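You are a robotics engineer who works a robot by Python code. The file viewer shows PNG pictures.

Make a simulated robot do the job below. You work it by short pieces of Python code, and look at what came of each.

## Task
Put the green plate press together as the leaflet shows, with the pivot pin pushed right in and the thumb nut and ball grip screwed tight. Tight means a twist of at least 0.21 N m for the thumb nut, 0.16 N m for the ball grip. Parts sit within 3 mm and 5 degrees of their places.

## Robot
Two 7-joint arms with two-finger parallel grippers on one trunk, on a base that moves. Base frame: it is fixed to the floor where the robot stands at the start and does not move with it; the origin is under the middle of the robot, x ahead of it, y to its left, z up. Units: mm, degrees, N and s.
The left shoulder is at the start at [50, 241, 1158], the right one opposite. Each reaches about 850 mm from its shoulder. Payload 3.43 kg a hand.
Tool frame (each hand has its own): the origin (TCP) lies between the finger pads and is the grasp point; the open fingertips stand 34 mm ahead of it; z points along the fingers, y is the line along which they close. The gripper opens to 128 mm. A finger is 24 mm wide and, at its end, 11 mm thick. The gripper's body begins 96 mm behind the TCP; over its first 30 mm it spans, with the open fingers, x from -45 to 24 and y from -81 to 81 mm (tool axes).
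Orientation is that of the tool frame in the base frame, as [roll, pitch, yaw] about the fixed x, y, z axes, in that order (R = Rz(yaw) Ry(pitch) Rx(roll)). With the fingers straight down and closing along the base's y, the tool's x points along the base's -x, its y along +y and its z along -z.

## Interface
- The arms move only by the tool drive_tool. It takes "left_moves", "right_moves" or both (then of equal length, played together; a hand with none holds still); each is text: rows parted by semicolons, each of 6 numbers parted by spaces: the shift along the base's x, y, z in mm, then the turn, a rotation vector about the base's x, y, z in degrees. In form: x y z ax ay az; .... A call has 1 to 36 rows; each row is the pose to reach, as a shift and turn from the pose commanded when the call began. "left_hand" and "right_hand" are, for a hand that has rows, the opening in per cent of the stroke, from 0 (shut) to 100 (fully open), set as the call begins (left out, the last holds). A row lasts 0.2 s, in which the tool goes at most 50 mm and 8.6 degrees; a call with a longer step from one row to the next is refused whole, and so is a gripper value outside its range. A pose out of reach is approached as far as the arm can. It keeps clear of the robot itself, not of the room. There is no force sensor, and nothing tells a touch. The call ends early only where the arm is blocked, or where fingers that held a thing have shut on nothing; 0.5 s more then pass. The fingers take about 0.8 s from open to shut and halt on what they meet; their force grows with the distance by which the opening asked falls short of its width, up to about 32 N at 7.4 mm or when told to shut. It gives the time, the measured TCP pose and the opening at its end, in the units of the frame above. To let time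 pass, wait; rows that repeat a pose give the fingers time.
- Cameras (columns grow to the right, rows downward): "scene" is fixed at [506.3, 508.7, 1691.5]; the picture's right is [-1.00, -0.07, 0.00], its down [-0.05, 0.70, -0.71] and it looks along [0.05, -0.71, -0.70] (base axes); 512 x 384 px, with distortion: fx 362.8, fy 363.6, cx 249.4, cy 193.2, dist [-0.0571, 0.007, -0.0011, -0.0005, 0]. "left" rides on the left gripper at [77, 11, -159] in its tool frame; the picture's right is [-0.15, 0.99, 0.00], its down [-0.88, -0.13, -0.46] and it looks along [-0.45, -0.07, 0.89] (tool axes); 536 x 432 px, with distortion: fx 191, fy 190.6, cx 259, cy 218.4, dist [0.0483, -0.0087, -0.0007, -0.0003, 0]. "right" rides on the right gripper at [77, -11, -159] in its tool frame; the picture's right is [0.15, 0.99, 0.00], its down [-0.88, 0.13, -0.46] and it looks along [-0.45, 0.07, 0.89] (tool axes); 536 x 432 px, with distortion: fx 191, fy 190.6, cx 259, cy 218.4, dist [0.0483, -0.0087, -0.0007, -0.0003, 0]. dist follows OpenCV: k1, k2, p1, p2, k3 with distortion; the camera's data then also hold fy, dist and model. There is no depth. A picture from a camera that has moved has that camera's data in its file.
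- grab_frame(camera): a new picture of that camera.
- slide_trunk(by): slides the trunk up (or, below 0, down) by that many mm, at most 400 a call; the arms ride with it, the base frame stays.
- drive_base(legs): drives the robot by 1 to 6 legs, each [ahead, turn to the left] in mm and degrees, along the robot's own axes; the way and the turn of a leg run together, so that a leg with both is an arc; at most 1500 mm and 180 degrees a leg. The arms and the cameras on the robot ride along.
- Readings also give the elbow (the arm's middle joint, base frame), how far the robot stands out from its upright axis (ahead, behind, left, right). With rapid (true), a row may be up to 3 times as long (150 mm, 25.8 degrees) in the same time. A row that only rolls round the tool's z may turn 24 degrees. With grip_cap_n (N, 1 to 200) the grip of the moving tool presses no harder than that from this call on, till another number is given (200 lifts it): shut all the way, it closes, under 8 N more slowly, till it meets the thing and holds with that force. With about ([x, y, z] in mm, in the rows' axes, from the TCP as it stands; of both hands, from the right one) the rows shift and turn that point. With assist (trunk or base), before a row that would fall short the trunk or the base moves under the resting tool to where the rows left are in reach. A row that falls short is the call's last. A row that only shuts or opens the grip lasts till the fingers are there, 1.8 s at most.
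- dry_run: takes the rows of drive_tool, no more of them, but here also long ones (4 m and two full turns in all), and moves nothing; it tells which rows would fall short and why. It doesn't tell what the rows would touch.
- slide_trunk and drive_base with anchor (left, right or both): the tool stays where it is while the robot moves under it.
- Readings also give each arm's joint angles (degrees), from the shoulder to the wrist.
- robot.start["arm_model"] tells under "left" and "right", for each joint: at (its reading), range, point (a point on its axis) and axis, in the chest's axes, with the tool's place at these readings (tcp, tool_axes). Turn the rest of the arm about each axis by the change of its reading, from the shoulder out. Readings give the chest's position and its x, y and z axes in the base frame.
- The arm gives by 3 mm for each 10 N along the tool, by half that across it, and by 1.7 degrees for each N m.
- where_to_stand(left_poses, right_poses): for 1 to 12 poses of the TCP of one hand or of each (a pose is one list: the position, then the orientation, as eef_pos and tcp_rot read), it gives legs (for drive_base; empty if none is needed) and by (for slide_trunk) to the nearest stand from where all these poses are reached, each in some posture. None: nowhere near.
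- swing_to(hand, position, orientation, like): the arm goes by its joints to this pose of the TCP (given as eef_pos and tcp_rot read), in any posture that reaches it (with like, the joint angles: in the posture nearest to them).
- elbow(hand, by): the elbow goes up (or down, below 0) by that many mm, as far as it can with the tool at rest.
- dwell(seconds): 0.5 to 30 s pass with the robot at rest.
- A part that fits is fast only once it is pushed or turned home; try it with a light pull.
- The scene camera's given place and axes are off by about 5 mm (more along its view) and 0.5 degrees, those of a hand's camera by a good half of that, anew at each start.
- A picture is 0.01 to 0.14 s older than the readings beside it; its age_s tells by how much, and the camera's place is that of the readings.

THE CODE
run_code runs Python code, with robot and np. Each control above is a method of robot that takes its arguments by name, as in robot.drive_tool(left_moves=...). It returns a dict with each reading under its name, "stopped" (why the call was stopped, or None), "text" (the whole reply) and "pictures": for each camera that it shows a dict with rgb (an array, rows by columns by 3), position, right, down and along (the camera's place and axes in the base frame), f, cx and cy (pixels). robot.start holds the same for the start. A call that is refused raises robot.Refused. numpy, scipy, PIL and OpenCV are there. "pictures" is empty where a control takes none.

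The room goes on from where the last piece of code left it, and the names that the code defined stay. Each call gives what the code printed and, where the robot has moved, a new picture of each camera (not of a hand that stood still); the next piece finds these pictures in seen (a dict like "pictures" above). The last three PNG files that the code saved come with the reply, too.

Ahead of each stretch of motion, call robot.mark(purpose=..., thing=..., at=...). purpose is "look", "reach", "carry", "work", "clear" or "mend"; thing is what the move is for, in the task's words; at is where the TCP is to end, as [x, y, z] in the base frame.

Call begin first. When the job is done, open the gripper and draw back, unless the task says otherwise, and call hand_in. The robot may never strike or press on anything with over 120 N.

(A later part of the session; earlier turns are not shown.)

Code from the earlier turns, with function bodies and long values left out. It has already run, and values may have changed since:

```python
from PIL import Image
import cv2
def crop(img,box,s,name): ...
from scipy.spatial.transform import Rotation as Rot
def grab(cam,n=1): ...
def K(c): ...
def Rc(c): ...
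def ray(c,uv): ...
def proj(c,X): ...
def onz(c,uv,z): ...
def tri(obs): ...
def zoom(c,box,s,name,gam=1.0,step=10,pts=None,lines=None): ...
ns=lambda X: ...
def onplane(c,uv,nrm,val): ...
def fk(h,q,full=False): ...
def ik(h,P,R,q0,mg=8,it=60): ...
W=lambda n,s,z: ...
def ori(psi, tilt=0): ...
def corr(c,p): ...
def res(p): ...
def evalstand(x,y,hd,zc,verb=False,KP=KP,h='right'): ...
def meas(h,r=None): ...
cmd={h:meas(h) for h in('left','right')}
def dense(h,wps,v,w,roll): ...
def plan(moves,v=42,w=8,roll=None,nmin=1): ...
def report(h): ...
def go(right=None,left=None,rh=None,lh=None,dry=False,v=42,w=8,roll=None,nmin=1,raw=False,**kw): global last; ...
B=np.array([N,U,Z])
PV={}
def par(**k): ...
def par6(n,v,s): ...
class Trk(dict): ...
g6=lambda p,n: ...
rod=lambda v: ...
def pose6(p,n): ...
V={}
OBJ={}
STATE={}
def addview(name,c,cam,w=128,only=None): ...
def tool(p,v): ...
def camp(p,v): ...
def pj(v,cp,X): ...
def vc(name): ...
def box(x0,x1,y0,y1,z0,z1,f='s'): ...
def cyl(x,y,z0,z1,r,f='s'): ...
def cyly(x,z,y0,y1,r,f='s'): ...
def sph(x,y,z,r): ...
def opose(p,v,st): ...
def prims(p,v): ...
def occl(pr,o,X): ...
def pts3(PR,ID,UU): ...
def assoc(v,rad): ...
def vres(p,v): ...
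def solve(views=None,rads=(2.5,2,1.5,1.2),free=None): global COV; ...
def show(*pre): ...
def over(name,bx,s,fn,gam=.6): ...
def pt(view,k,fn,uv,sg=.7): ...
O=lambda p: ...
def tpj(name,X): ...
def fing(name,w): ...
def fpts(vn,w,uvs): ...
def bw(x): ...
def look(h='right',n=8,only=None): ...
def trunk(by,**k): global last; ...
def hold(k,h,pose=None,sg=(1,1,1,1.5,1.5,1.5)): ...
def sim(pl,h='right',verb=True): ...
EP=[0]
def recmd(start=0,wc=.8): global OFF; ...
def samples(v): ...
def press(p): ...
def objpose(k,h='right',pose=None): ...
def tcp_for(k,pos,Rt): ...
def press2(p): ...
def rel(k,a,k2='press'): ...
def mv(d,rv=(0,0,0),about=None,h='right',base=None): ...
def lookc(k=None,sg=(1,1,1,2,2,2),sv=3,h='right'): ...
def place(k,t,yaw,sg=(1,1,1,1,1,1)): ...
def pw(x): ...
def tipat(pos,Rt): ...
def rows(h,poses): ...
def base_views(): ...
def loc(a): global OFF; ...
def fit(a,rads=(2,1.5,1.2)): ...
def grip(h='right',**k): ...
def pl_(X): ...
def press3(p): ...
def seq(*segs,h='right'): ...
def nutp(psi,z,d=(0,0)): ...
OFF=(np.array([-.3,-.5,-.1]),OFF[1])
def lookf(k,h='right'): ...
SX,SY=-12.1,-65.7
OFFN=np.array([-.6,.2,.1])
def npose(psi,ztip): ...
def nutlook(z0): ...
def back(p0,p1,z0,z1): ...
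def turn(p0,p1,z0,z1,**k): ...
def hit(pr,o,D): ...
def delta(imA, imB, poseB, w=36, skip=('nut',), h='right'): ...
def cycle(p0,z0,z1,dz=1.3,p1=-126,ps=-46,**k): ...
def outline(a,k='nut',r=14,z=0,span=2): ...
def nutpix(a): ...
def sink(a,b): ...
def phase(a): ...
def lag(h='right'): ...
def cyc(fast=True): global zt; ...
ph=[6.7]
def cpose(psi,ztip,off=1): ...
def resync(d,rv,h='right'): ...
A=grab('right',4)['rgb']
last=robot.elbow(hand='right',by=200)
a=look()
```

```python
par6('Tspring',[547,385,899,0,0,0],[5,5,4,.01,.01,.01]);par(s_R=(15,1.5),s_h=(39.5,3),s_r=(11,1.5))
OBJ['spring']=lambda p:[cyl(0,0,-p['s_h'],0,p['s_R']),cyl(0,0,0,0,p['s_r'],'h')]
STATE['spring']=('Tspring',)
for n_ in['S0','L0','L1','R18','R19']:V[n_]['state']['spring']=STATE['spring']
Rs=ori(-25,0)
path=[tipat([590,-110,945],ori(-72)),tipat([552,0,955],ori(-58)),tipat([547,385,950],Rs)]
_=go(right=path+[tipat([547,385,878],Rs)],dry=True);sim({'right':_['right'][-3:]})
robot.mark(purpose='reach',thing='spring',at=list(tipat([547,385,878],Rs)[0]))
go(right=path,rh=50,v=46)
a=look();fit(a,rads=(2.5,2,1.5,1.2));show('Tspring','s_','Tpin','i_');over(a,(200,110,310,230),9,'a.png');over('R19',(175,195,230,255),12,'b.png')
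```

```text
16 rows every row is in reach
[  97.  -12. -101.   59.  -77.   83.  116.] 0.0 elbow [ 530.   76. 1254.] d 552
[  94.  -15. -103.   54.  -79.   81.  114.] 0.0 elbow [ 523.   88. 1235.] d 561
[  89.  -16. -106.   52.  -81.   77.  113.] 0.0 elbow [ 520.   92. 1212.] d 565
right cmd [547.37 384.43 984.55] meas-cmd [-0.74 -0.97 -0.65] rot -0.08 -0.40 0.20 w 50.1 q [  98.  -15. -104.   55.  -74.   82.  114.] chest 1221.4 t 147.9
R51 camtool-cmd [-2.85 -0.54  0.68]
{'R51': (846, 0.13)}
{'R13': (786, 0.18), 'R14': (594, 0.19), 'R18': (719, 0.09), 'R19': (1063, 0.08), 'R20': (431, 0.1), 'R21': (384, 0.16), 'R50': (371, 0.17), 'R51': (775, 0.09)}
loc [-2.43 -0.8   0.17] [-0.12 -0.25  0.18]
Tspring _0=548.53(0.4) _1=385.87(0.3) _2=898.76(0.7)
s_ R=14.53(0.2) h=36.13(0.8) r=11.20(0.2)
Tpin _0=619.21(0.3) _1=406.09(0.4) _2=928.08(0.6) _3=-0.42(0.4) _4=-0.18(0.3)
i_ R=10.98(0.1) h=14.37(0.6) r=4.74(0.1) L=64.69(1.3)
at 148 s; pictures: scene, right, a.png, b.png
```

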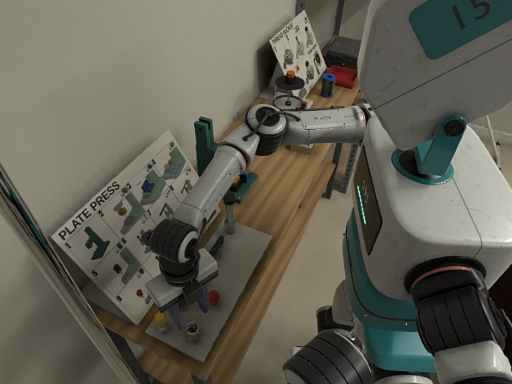

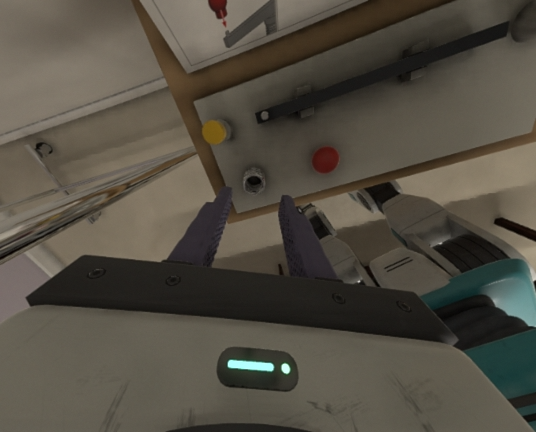

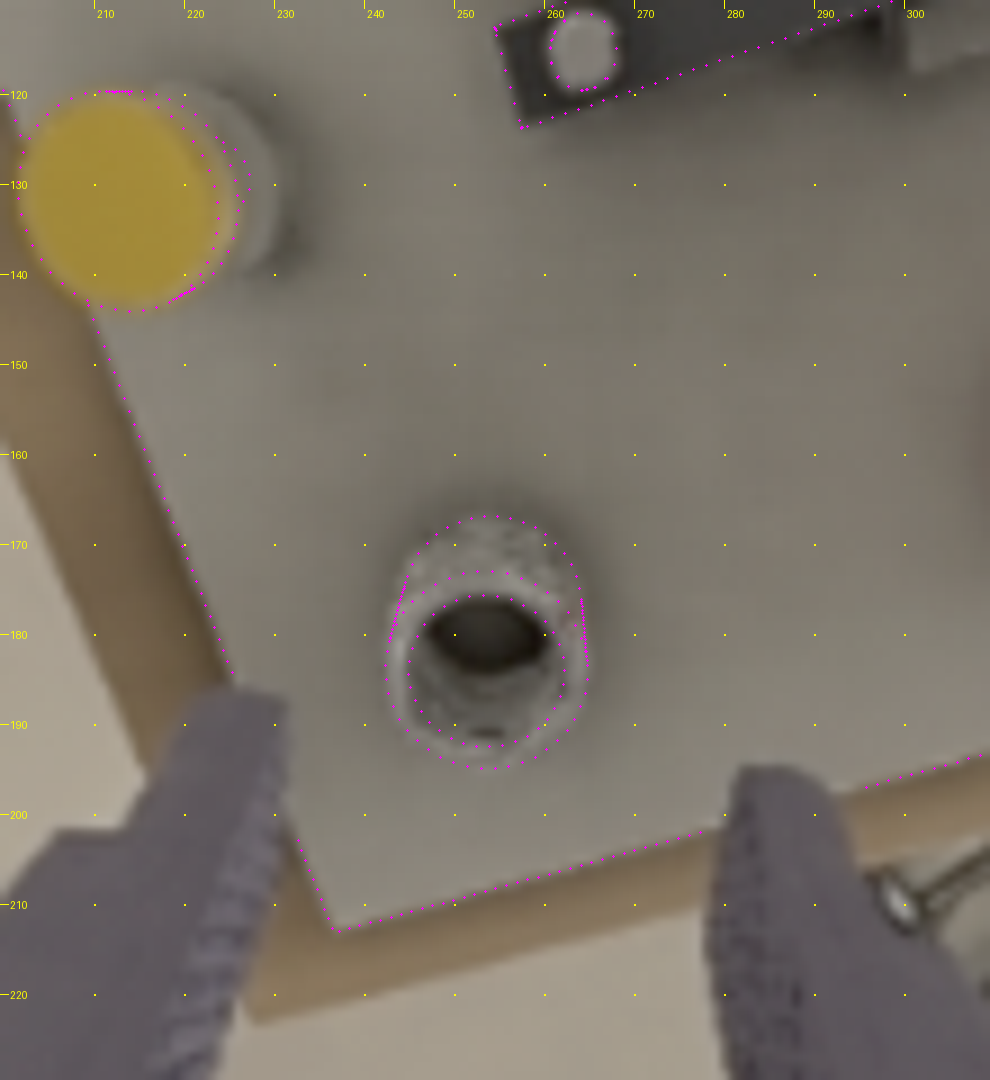

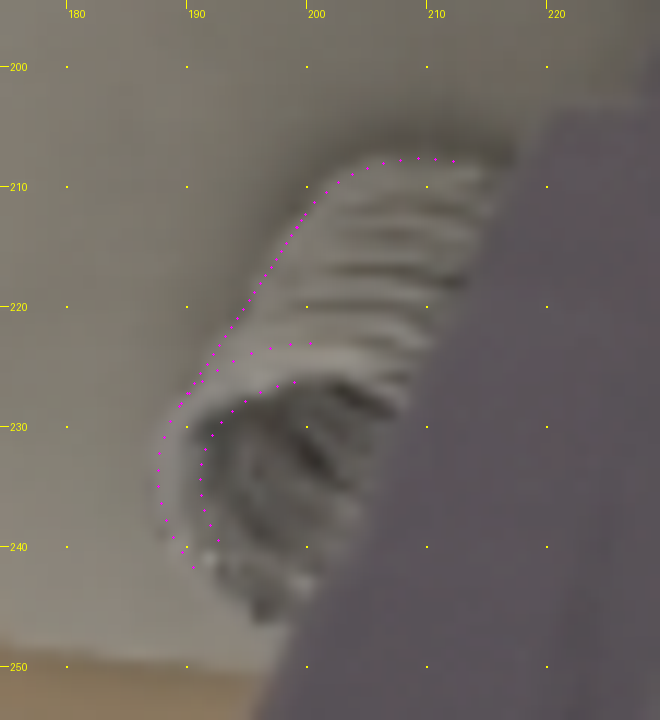

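```python
ts_=pose6(PV,'Tspring')[0];OFF=(np.array([-1.8,-.7,.1]),OFF[1]);G_=tipat([ts_[0],ts_[1],880],Rs)
robot.mark(purpose='reach',thing='spring',at=list(G_[0]))
go(right=[G_],v=24)
grip(grip_cap_n=20)
hold('spring','right',(cmd['right'][0]+bw(OFF[0]),Rs),sg=(1.5,1.5,.5,.7,.7,.01))
a=look();fit(a);show('Hspring')
if 26<last['right_width']<32:
    OFF=(np.array([-.5,0,0]),OFF[1])
    pl=seq(([mv([0,0,40])],dict(v=20)),([tipat([575,170,1040],Rs),tipat([610,50,1055],Rs),tipat([655,-82,1055],Rs)],dict(v=46)))
    go(right=pl,raw=True,dry=True)
    robot.mark(purpose='carry',thing='spring',at=list(tcp_for('spring',pw([0,0,181]),Rs)[0]))
    go(right=pl,raw=True)
    a=look();fit(a);show('Hspring','Tpress','p_');rel('spring',a);over(a,(205,130,305,230),10,'a.png');zoom(V[a]['c'],(205,130,305,230),10,'b.png',.6)
```

```text
right cmd [550.33 386.57 913.9 ] meas-cmd [-1.97 -0.17 -0.2 ] rot -0.08 -0.40 0.30 w 50.1 q [  91.  -16. -108.   52.  -78.   76.  113.] chest 1221.4 t 149.0
right cmd [550.33 386.57 913.9 ] meas-cmd [-2.02 -0.3  -0.2 ] rot -0.08 -0.40 0.30 w 29.5 q [  91.  -16. -109.   52.  -78.   76.  113.] chest 1221.4 t 150.5
R52 camtool-cmd [-1.67 -1.06  0.19]
{'R52': (938, 0.13)}
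{'R14': (595, 0.19), 'R18': (719, 0.08), 'R19': (1063, 0.09), 'R20': (432, 0.1), 'R21': (387, 0.16), 'R50': (364, 0.18), 'R51': (775, 0.09), 'R52': (930, 0.17)}
loc [-1.35 -0.83  0.02] [-0.01 -0.37  0.17]
Hspring 51_0=-0.32(0.3) 51_1=0.48(0.2) 51_2=-15.26(0.5) 51_3=-0.33(0.4) 51_4=-0.04(0.5)
14 rows every row is in reach
right cmd [ 655.5  -82.  1089. ] meas-cmd [-0.19 -0.56 -0.9 ] rot 0.06 -0.36 0.20 w 29.5 q [ 118.   70. -104.  110.  -77.   98.   86.] chest 1221.2 t 153.8
R53 camtool-cmd [ 0.05 -0.34  0.15]
{'R53': (1280, 0.34)}
{'R18': (714, 0.09), 'R19': (1119, 0.09), 'R20': (437, 0.1), 'R21': (376, 0.17), 'R50': (370, 0.17), 'R51': (758, 0.09), 'R52': (922, 0.16), 'R53': (1286, 0.19)}
loc [-0.96 -0.88 -0.78] [ 0.32 -0.23  0.2 ]
Hspring 51_0=-0.72(0.3) 51_1=0.49(0.2) 51_2=-15.16(0.5) 51_3=-0.50(0.3) 51_4=-0.18(0.4)
Tpress _0=691.17(0.2) _1=-98.16(0.2) _2=868.49(0.4) _5=0.30(0.1)
p_ x0=-44.46(0.2) x1=133.78(0.2) y0=-89.16(0.1) y1=49.27(0.1) t=16.73(0.3) px=17.90(0.3) py=24.13(0.2) ph=19.58(0.3) ix=10.51(0.5) iy=18.19(0.4) gr=24.48(0.1) g0=97.27(0.3) g1=142.87(0.6) b=9.73(0.2) r1=16.08(0.2) r2=20.93(0.2) c0=75.61(0.2) c1=125.55(0.3) cw=19.22(0.2) k0=80.21(0.2) k1=118.55(0.5) kw=19.88(0.1) ki=6.66(0.1) kh=224.21(0.4) hx=99.63(0.6) hz=207.68(0.6) hr=4.55(0.3) sx=-11.83(0.2) sy=-65.33(0.2) sh=19.34(0.4) sr=3.86(0.1) dx=22.18(0.4) dy=-66.25(0.3) dh=8.77(0.5) dr=2.88(0.2) aw=19.64(0.2) a0=108.43(0.4) a1=140.67(0.4) ch=1.08(0.3) pm=9.82(0.3) pl=0.88(0.2)
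spring in press [-37.2   16.04 204.56] [-0.17 -0.4  -0.1 ]
at 154 s; pictures: scene, right, a.png, b.png
```

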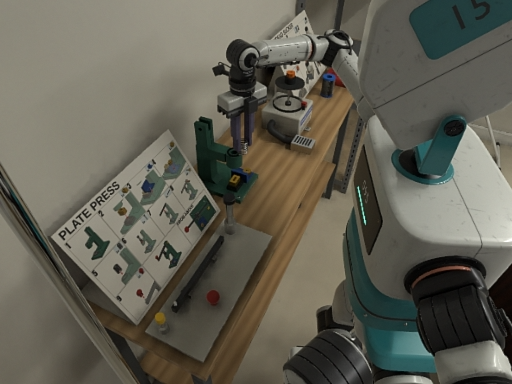

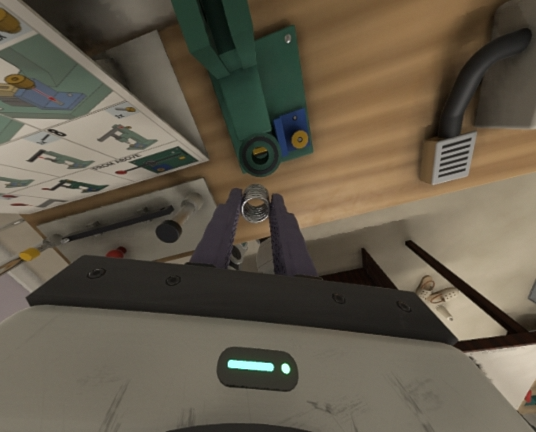

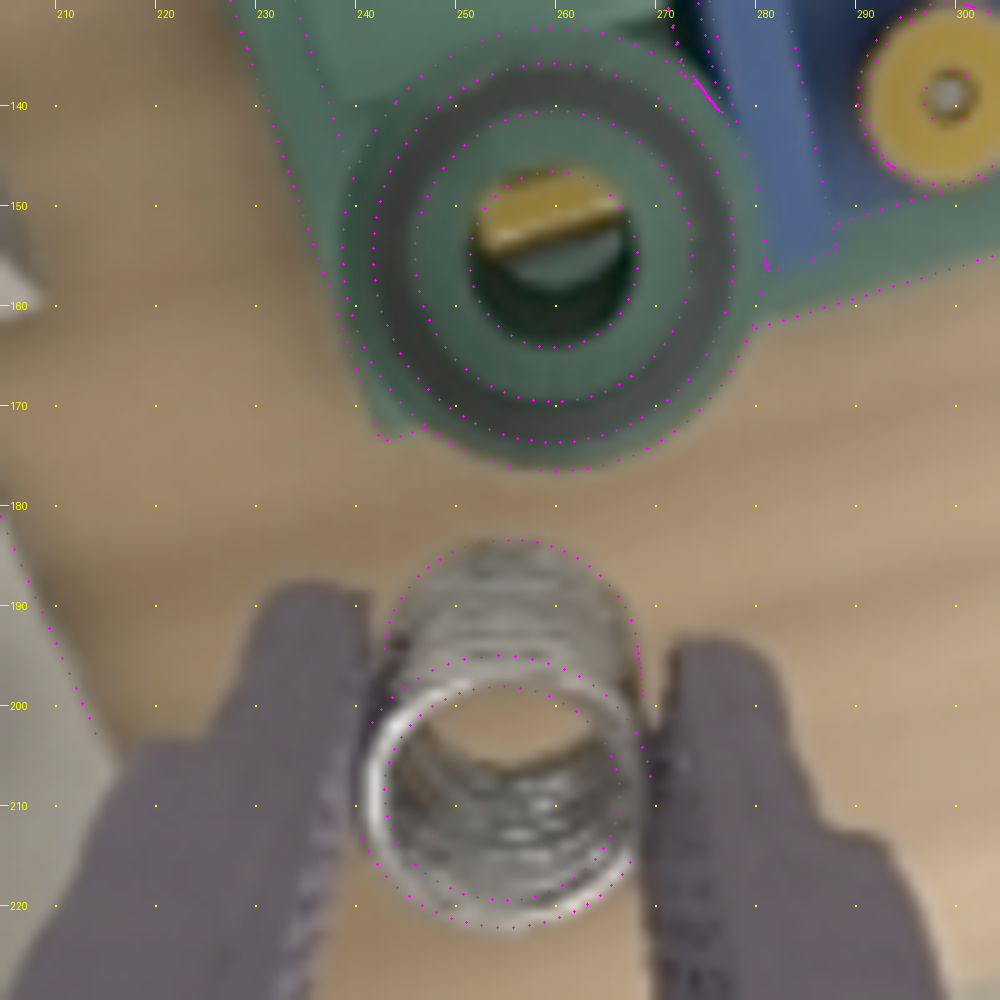

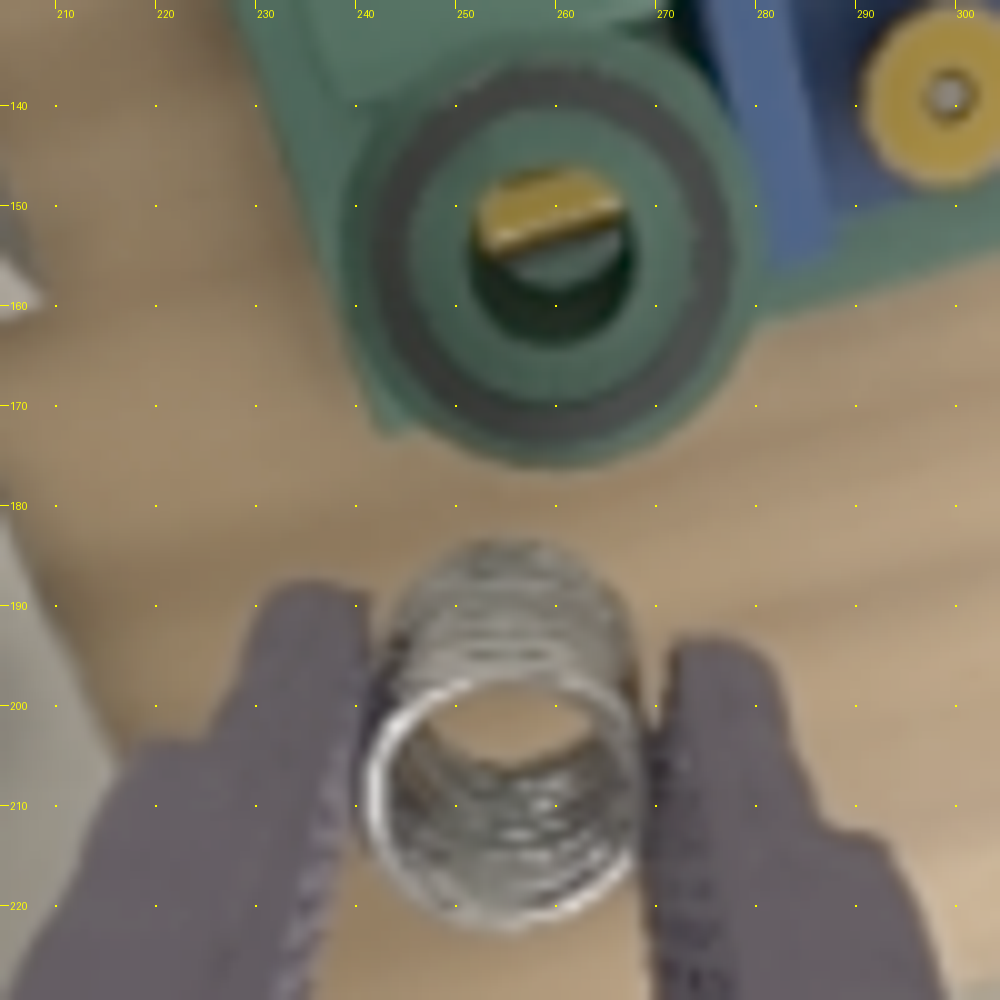

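```python
par(p_g2=(144,2));PV['p_g1']=140.5
def press4(p):
    L=press3(p);q=lambda k:p['p_'+k]
    L[5]=cyl(0,0,q('g2'),q('g2'),q('r1'),'h');L[6]=cyl(0,0,q('g2')-1,q('g2')-1,q('r2'),'h');return L
OBJ['press']=press4
solve(base_views(),rads=(2,1.5,1.2));loc(a);show('p_g','p_b','p_r','Tpress','s_')
def sp(z,d=(0,0)):return tcp_for('spring',pw([d[0],d[1],z]),Rs)
go(right=[sp(194,(-6,3)),sp(187)],v=14)
a,x=lookf('spring');over(a,(215,160,300,235),11,'a.png')
```

```text
{'R18': (719, 0.09), 'R19': (1116, 0.09), 'R20': (441, 0.09), 'R21': (377, 0.17), 'R50': (369, 0.16), 'R51': (760, 0.1), 'R52': (903, 0.15), 'R53': (1276, 0.19)}
loc [-0.96 -0.87 -0.79] [ 0.32 -0.22  0.2 ]
p_g r=24.57(0.1) 0=97.28(0.3) 1=141.72(0.6) 2=144.14(0.9)
p_b =9.80(0.2)
p_r 1=16.16(0.2) 2=20.93(0.2)
Tpress _0=691.11(0.2) _1=-98.14(0.2) _2=868.52(0.4) _5=0.29(0.1)
s_ R=14.66(0.1) h=37.55(0.7) r=11.88(0.1)
right cmd [ 693.25  -97.68 1071.53] meas-cmd [-0.48  0.91 -2.23] rot -0.04 -0.31 0.20 w 29.5 q [ 115.   69. -105.  102.  -80.   96.   79.] chest 1221.2 t 154.9
R54 camtool-cmd [-0.76 -1.83 -1.31]
{'R54': (835, 0.27)}
loc [-1.81 -0.63 -1.98] [-0.01 -0.3   0.2 ]
spring in press [ -0.77   0.24 185.81] [-0.17 -0.5  -0.09]
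at 155 s; pictures: scene, right, a.png
```

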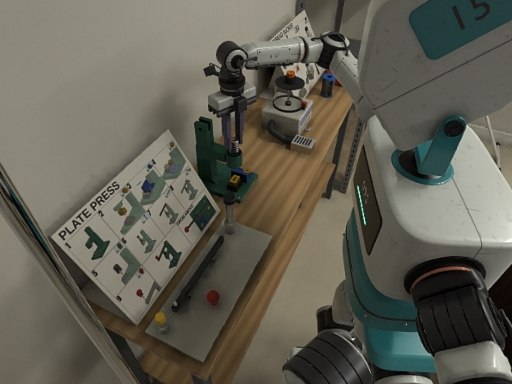

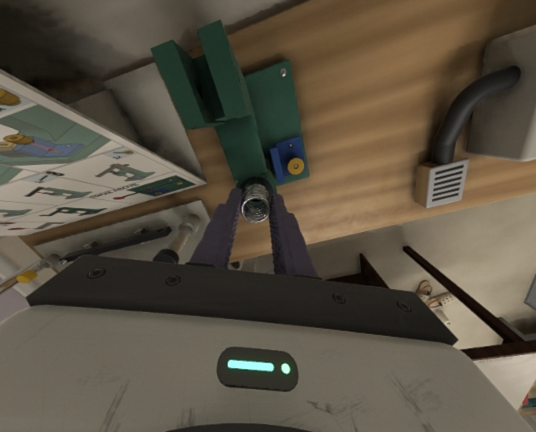

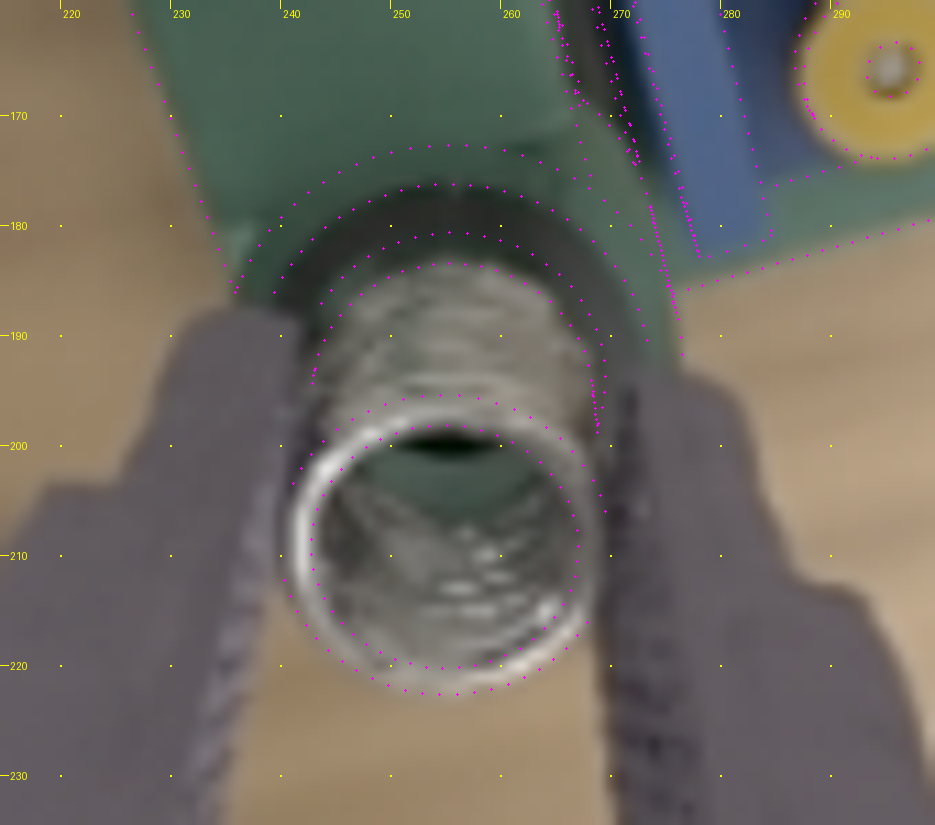

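```python
go(right=[mv([.4,0,-1.5]),mv([.4,0,-8])],v=3)
a=lookc('spring',sg=(1,1,1,2,2,.01));over(a,(215,160,300,235),9,'a.png');over(a,(140,10,270,140),8,'b.png',.5)
```

```text
right cmd [ 693.65  -97.68 1063.53] meas-cmd [ 0.88 -0.01 -0.53] rot 0.01 -0.45 0.20 w 29.5 q [ 114.   69. -106.  102.  -80.   95.   79.] chest 1221.2 t 155.8
R55 camtool-cmd [-0.97  0.89  0.04]
{'R55': (802, 0.22)}
tool-cmd [0.1  0.58 2.21] [-0.04 -0.56  0.15]
slip [-0.34 -0.04 -0.22  0.45  1.18  0.  ]
spring in press [ -0.54   0.77 179.79] [ 0.25  0.43 -0.14]
at 156 s; pictures: scene, right, a.png, b.png
```

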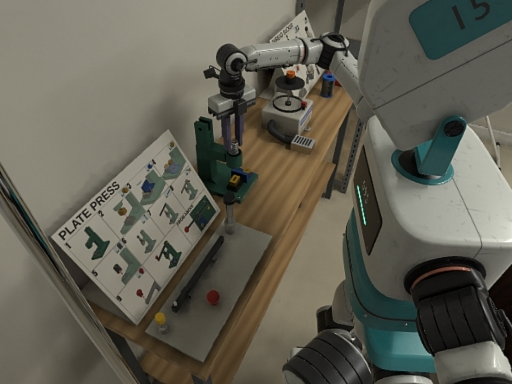

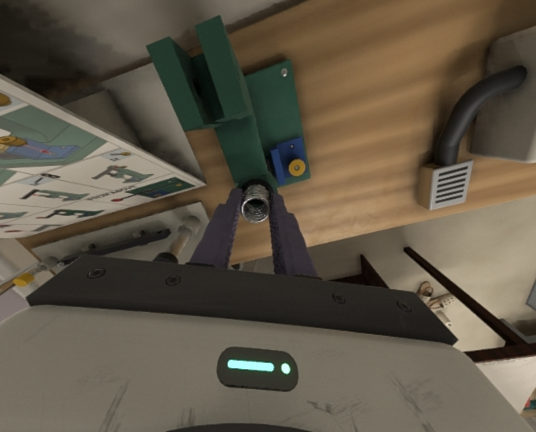

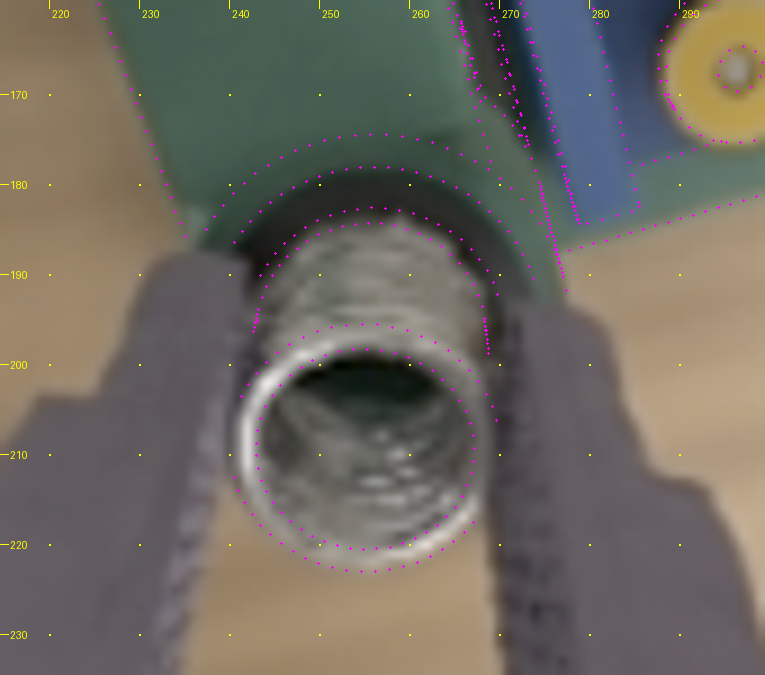

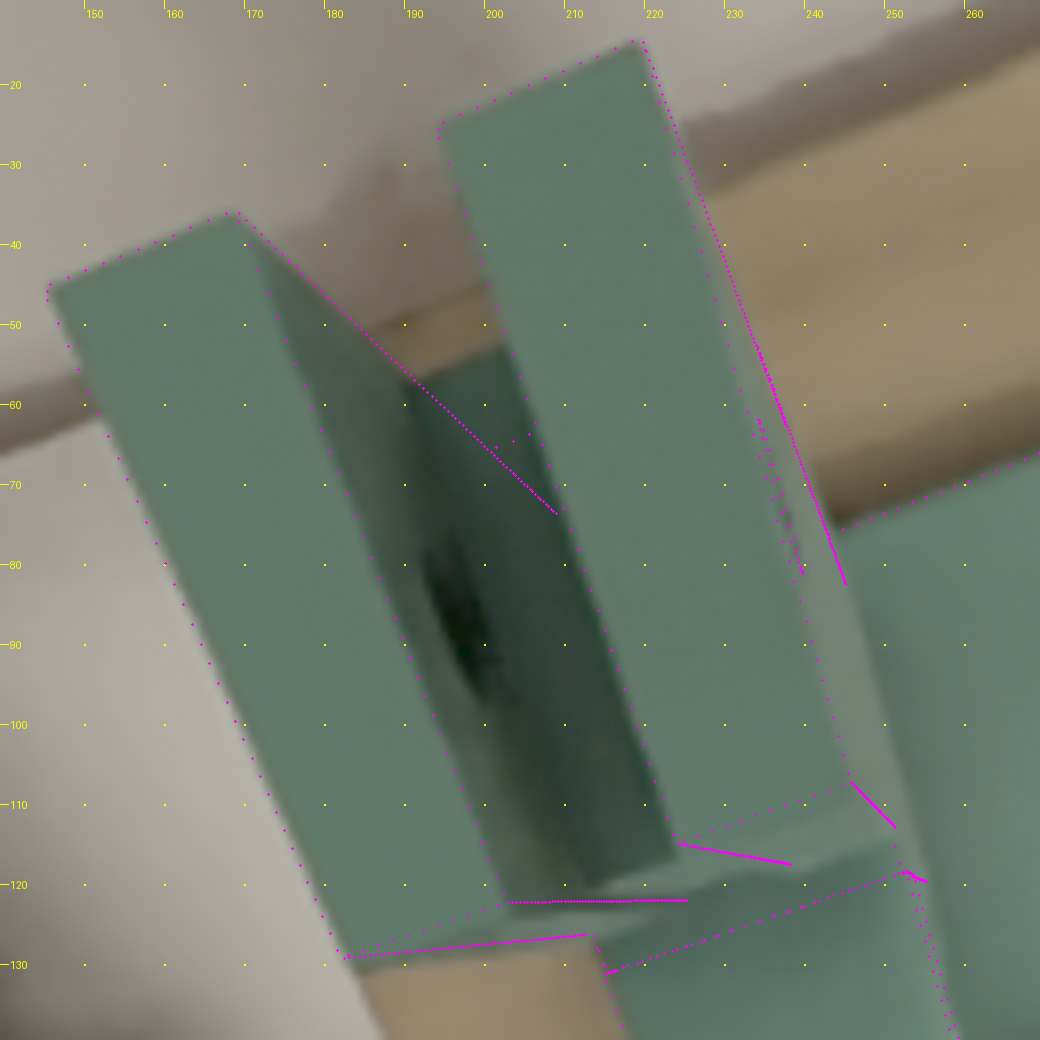

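```python
robot.mark(purpose='clear',thing='spring',at=list(mv([0,0,30])[0]))
go(right=[mv([0,0,1.2])],rh=52,grip_cap_n=200)
place('spring',pw([-.4,.5,179.8]),0,sg=(1,1,1,1,1,.01))
tr_=pose6(PV,'Tram')[0];OFF=(np.array([-1.3,-.3,-.5]),OFF[1])
pl=seq(([mv([0,0,32])],dict(v=17)),([tipat(tr_+[0,0,45],Rs)],dict(v=40)))
go(right=pl+[tipat(tr_+[0,0,-12],Rs),tipat(tr_+[0,0,60],Rs),tipat([660,-30,1185],Rs),tipat([691,-98,1185],Rs),tipat([691,-98,1050],Rs)],raw=True,dry=True)
robot.mark(purpose='reach',thing='ram',at=list(tipat(tr_+[0,0,-12],Rs)[0]))
go(right=pl,raw=True)
a=look();fit(a);show('Tram','r_','Pspring','Thold');rel('spring',a);over(a,(200,100,420,230),6,'a.png')
```

```text
right cmd [ 693.65  -97.68 1064.73] meas-cmd [-0.14 -0.95 -0.13] rot 0.01 -0.45 0.20 w 51.5 q [ 114.   69. -106.  102.  -80.   95.   79.] chest 1221.2 t 156.5
12 rows every row is in reach
right cmd [ 621.71   66.88 1077.86] meas-cmd [-0.16 -0.61  0.84] rot -0.04 -0.31 0.10 w 51.5 q [ 115.   46. -104.  108.  -73.   89.  107.] chest 1220.3 t 158.4
R56 camtool-cmd [-0.7   0.27 -0.74]
{'R56': (961, 0.23)}
{'R20': (453, 0.09), 'R21': (377, 0.15), 'R50': (357, 0.17), 'R51': (761, 0.08), 'R52': (850, 0.15), 'R53': (1221, 0.2), 'R54': (868, 0.18), 'R56': (932, 0.18)}
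loc [-0.55 -0.1  -0.52] [-0.3  -0.44  0.13]
Tram _0=620.44(0.2) _1=66.42(0.2) _2=998.47(0.4) _3=-0.03(0.1) _4=0.00(0.1)
r_ R=16.82(0.1) h=12.79(0.1) r=9.98(0.0)
Pspring 55_0=690.91(0.3) 55_1=-97.79(0.6) 55_2=1048.06(0.8) 55_3=0.60(0.8) 55_4=0.54(0.6)
Thold _0=620.63(0.2) _1=66.45(0.2) _2=860.53(0.4)
spring in press [ -0.23   0.33 179.39] [ 0.6   0.54 -0.3 ]
at 158 s; pictures: scene, right, a.png
```

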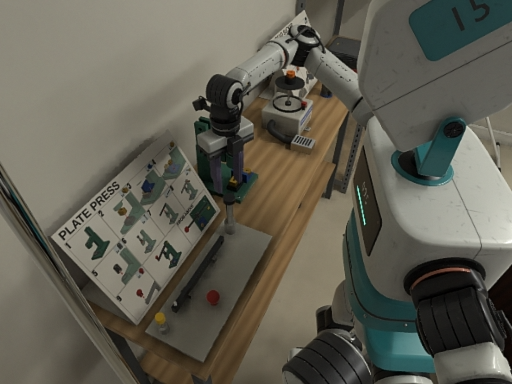

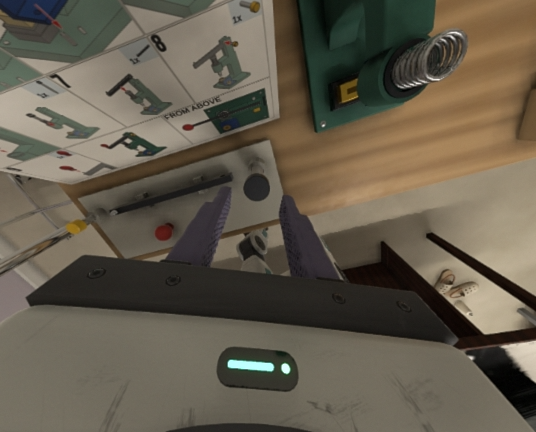

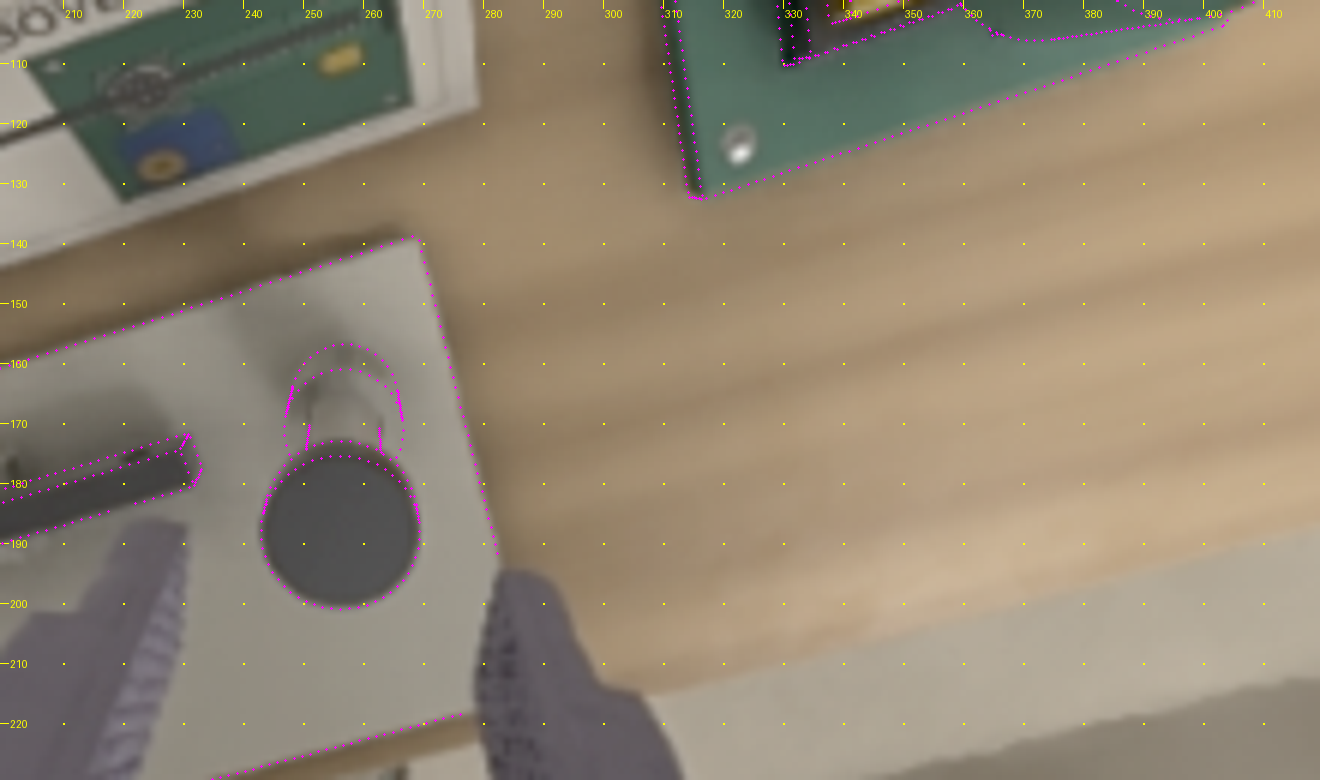

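```python
resync([0,0,0],[-.08,-.38,.15]);Rs=ori(-25,0);EP[0]=2
tr_=pose6(PV,'Tram')[0];G_=tipat(tr_+[0,0,-15],Rs)
go(right=[G_],v=20)
grip()
hold('ram','right',(cmd['right'][0]+bw(OFF[0]),Rs),sg=(1.5,1.5,.5,.5,.5,.01))
a=look();fit(a);show('Hram')
if 30<last['right_width']<36:
    robot.mark(purpose='carry',thing='ram',at=list(tcp_for('ram',pw([0,0,193]),Rs)[0]))
    pl=seq(([mv([0,0,56])],dict(v=14)),([tcp_for('ram',[640,20,1170],Rs),tcp_for('ram',pw([-28,20,328]),Rs)],dict(v=38)))
    go(right=pl,raw=True)
    st=STATE['ram'];par6('Hramb',g6(PV,st[0]),(.5,.5,.5,1,1,.01));STATE['ram']=('Hramb',)+st[1:]
    a=look();fit(a);show('Hram');rel('ram',a);over(a,(215,120,305,235),9,'a.png')
    zoom(grab('scene',10),(190,70,290,200),8,'b.png',.6)
```

```text
right cmd [ 620.99   66.52 1017.99] meas-cmd [-1.13  0.47 -1.29] rot 0.01 -0.22 0.20 w 51.5 q [ 110.   46. -108.  111.  -79.   82.  108.] chest 1220.1 t 159.4
right cmd [ 620.99   66.52 1017.99] meas-cmd [-0.79  0.17 -1.39] rot 0.08 0.40 0.20 w 33.3 q [ 110.   46. -108.  110.  -78.   82.  107.] chest 1220.1 t 160.3
R57 camtool-cmd [-1.75  0.83 -0.32]
{'R57': (1238, 0.21)}
{'R21': (376, 0.15), 'R50': (355, 0.18), 'R51': (762, 0.09), 'R52': (854, 0.15), 'R53': (1224, 0.19), 'R54': (884, 0.18), 'R56': (934, 0.18), 'R57': (1198, 0.17)}
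loc [-0.72 -0.37 -0.26] [0.23 0.43 0.15]
Hram 56_0=0.42(0.3) 56_1=-0.20(0.3) 56_2=-19.00(0.5) 56_3=-0.09(0.3) 56_4=0.08(0.4)
right cmd [ 663.22  -77.6  1215.84] meas-cmd [-1.05  0.55 -0.04] rot 0.18 -0.08 0.20 w 33.3 q [ 135.   59. -106.   94.  -66.  111.   82.] chest 1220.1 t 163.4
R58 camtool-cmd [-1.75  0.44 -0.04]
{'R58': (740, 0.13)}
{'R50': (352, 0.18), 'R51': (762, 0.09), 'R52': (852, 0.14), 'R53': (1223, 0.19), 'R54': (879, 0.17), 'R56': (927, 0.18), 'R57': (1216, 0.16), 'R58': (735, 0.18)}
loc [-1.19 -0.52  0.19] [0.08 0.02 0.16]
Hram 56_0=0.40(0.3) 56_1=-0.23(0.2) 56_2=-19.00(0.5) 56_3=-0.08(0.3) 56_4=0.07(0.4) b_0=0.52(0.3) b_1=-0.21(0.2) b_2=-19.02(0.4) b_3=0.28(0.2) b_4=0.79(0.2)
ram in press [-28.35  19.81 328.47] [ 0.32  0.81 -0.11]
at 163 s; pictures: scene, right, a.png, b.png
```

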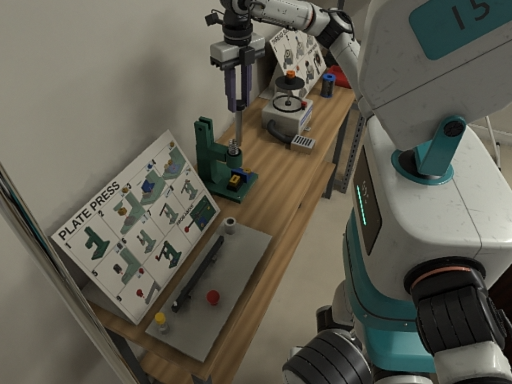

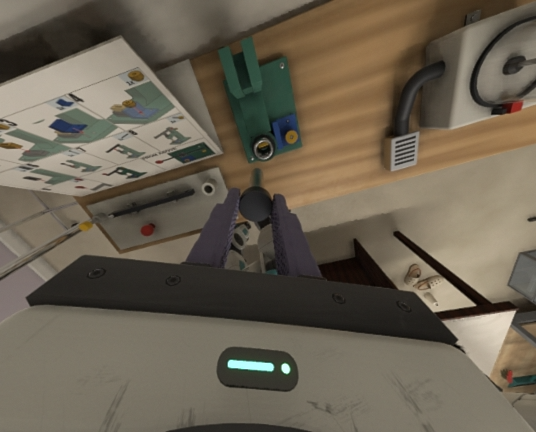

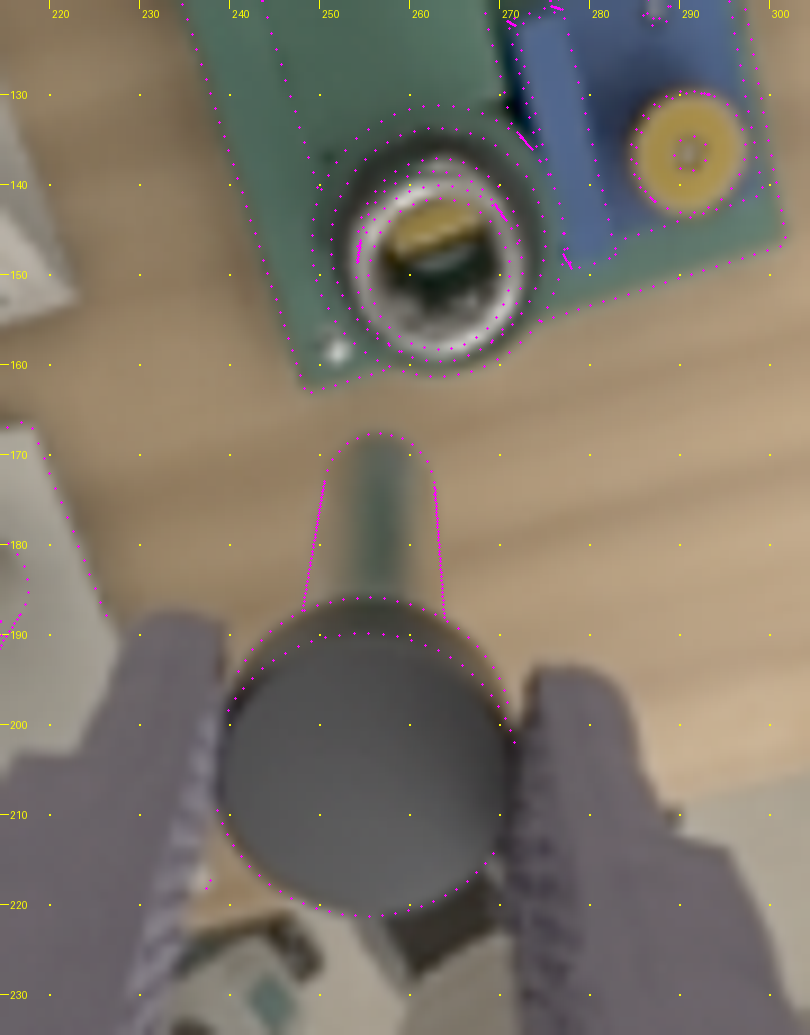

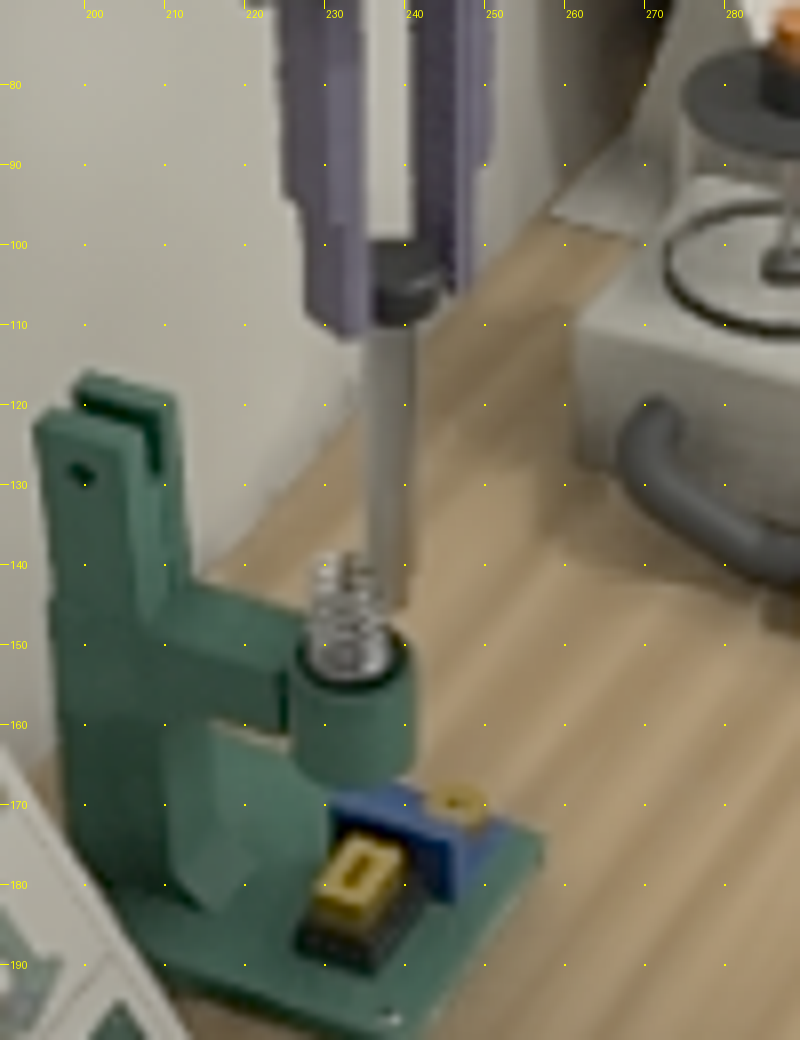

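```python
SR=grab('scene',25);zoom(SR,(222,125,252,165),26,'a.png',.6,step=5)
# leaflet plane
def leaf(vn,u0,u1,v0,v1,s):
    v=V[vn];uu,vv=np.meshgrid(np.arange(u0,u1,1/s),np.arange(v0,v1,1/s))
    X=LO+uu[...,None]*LU+vv[...,None]*LV;q=pj(v,camp(PV,v),X.reshape(-1,3)).astype(np.float32).reshape(uu.shape+(2,))
    im=cv2.remap(v['c']['rgb'],q[...,0],q[...,1],cv2.INTER_LANCZOS4).astype(float);return(255*(im/np.percentile(im,97)).clip(0,1)**.8).astype(np.uint8)
BR=tri([(vc('R56'),(279.3,117.3)),(vc('R6'),(349,170)),(vc('S0'),(220,210.5))]);TR=tri([(vc('R58'),(122.5,35.5)),(vc('S0'),(167.8,128.5))]);print(BR,TR)
LU=-np.array([-.005,1,0.]);LV=BR[0]-TR[0];LV[1]=0;print(np.linalg.norm(LV));LV/=np.linalg.norm(LV);LO=TR[0]-420*LU
Image.fromarray(np.hstack([leaf(n_,145,235,205,295,7) for n_ in['R12','R11']])).save('b.png')
Image.fromarray(np.vstack([leaf(n_,105,420,115,210,4.5) for n_ in['R56','R57']])).save('c.png')
```

```text
(array([688.06,   6.8 , 855.39]), [array([-0.4, -0.2]), array([ 0.5, -0.9]), array([ 0. , -0.3])]) (array([ 838.98,    5.46, 1114.23]), [array([-0.2, -0.3]), array([0.1, 0. ])])
299.6263661401252
at 163 s; pictures: a.png, b.png, c.png
```

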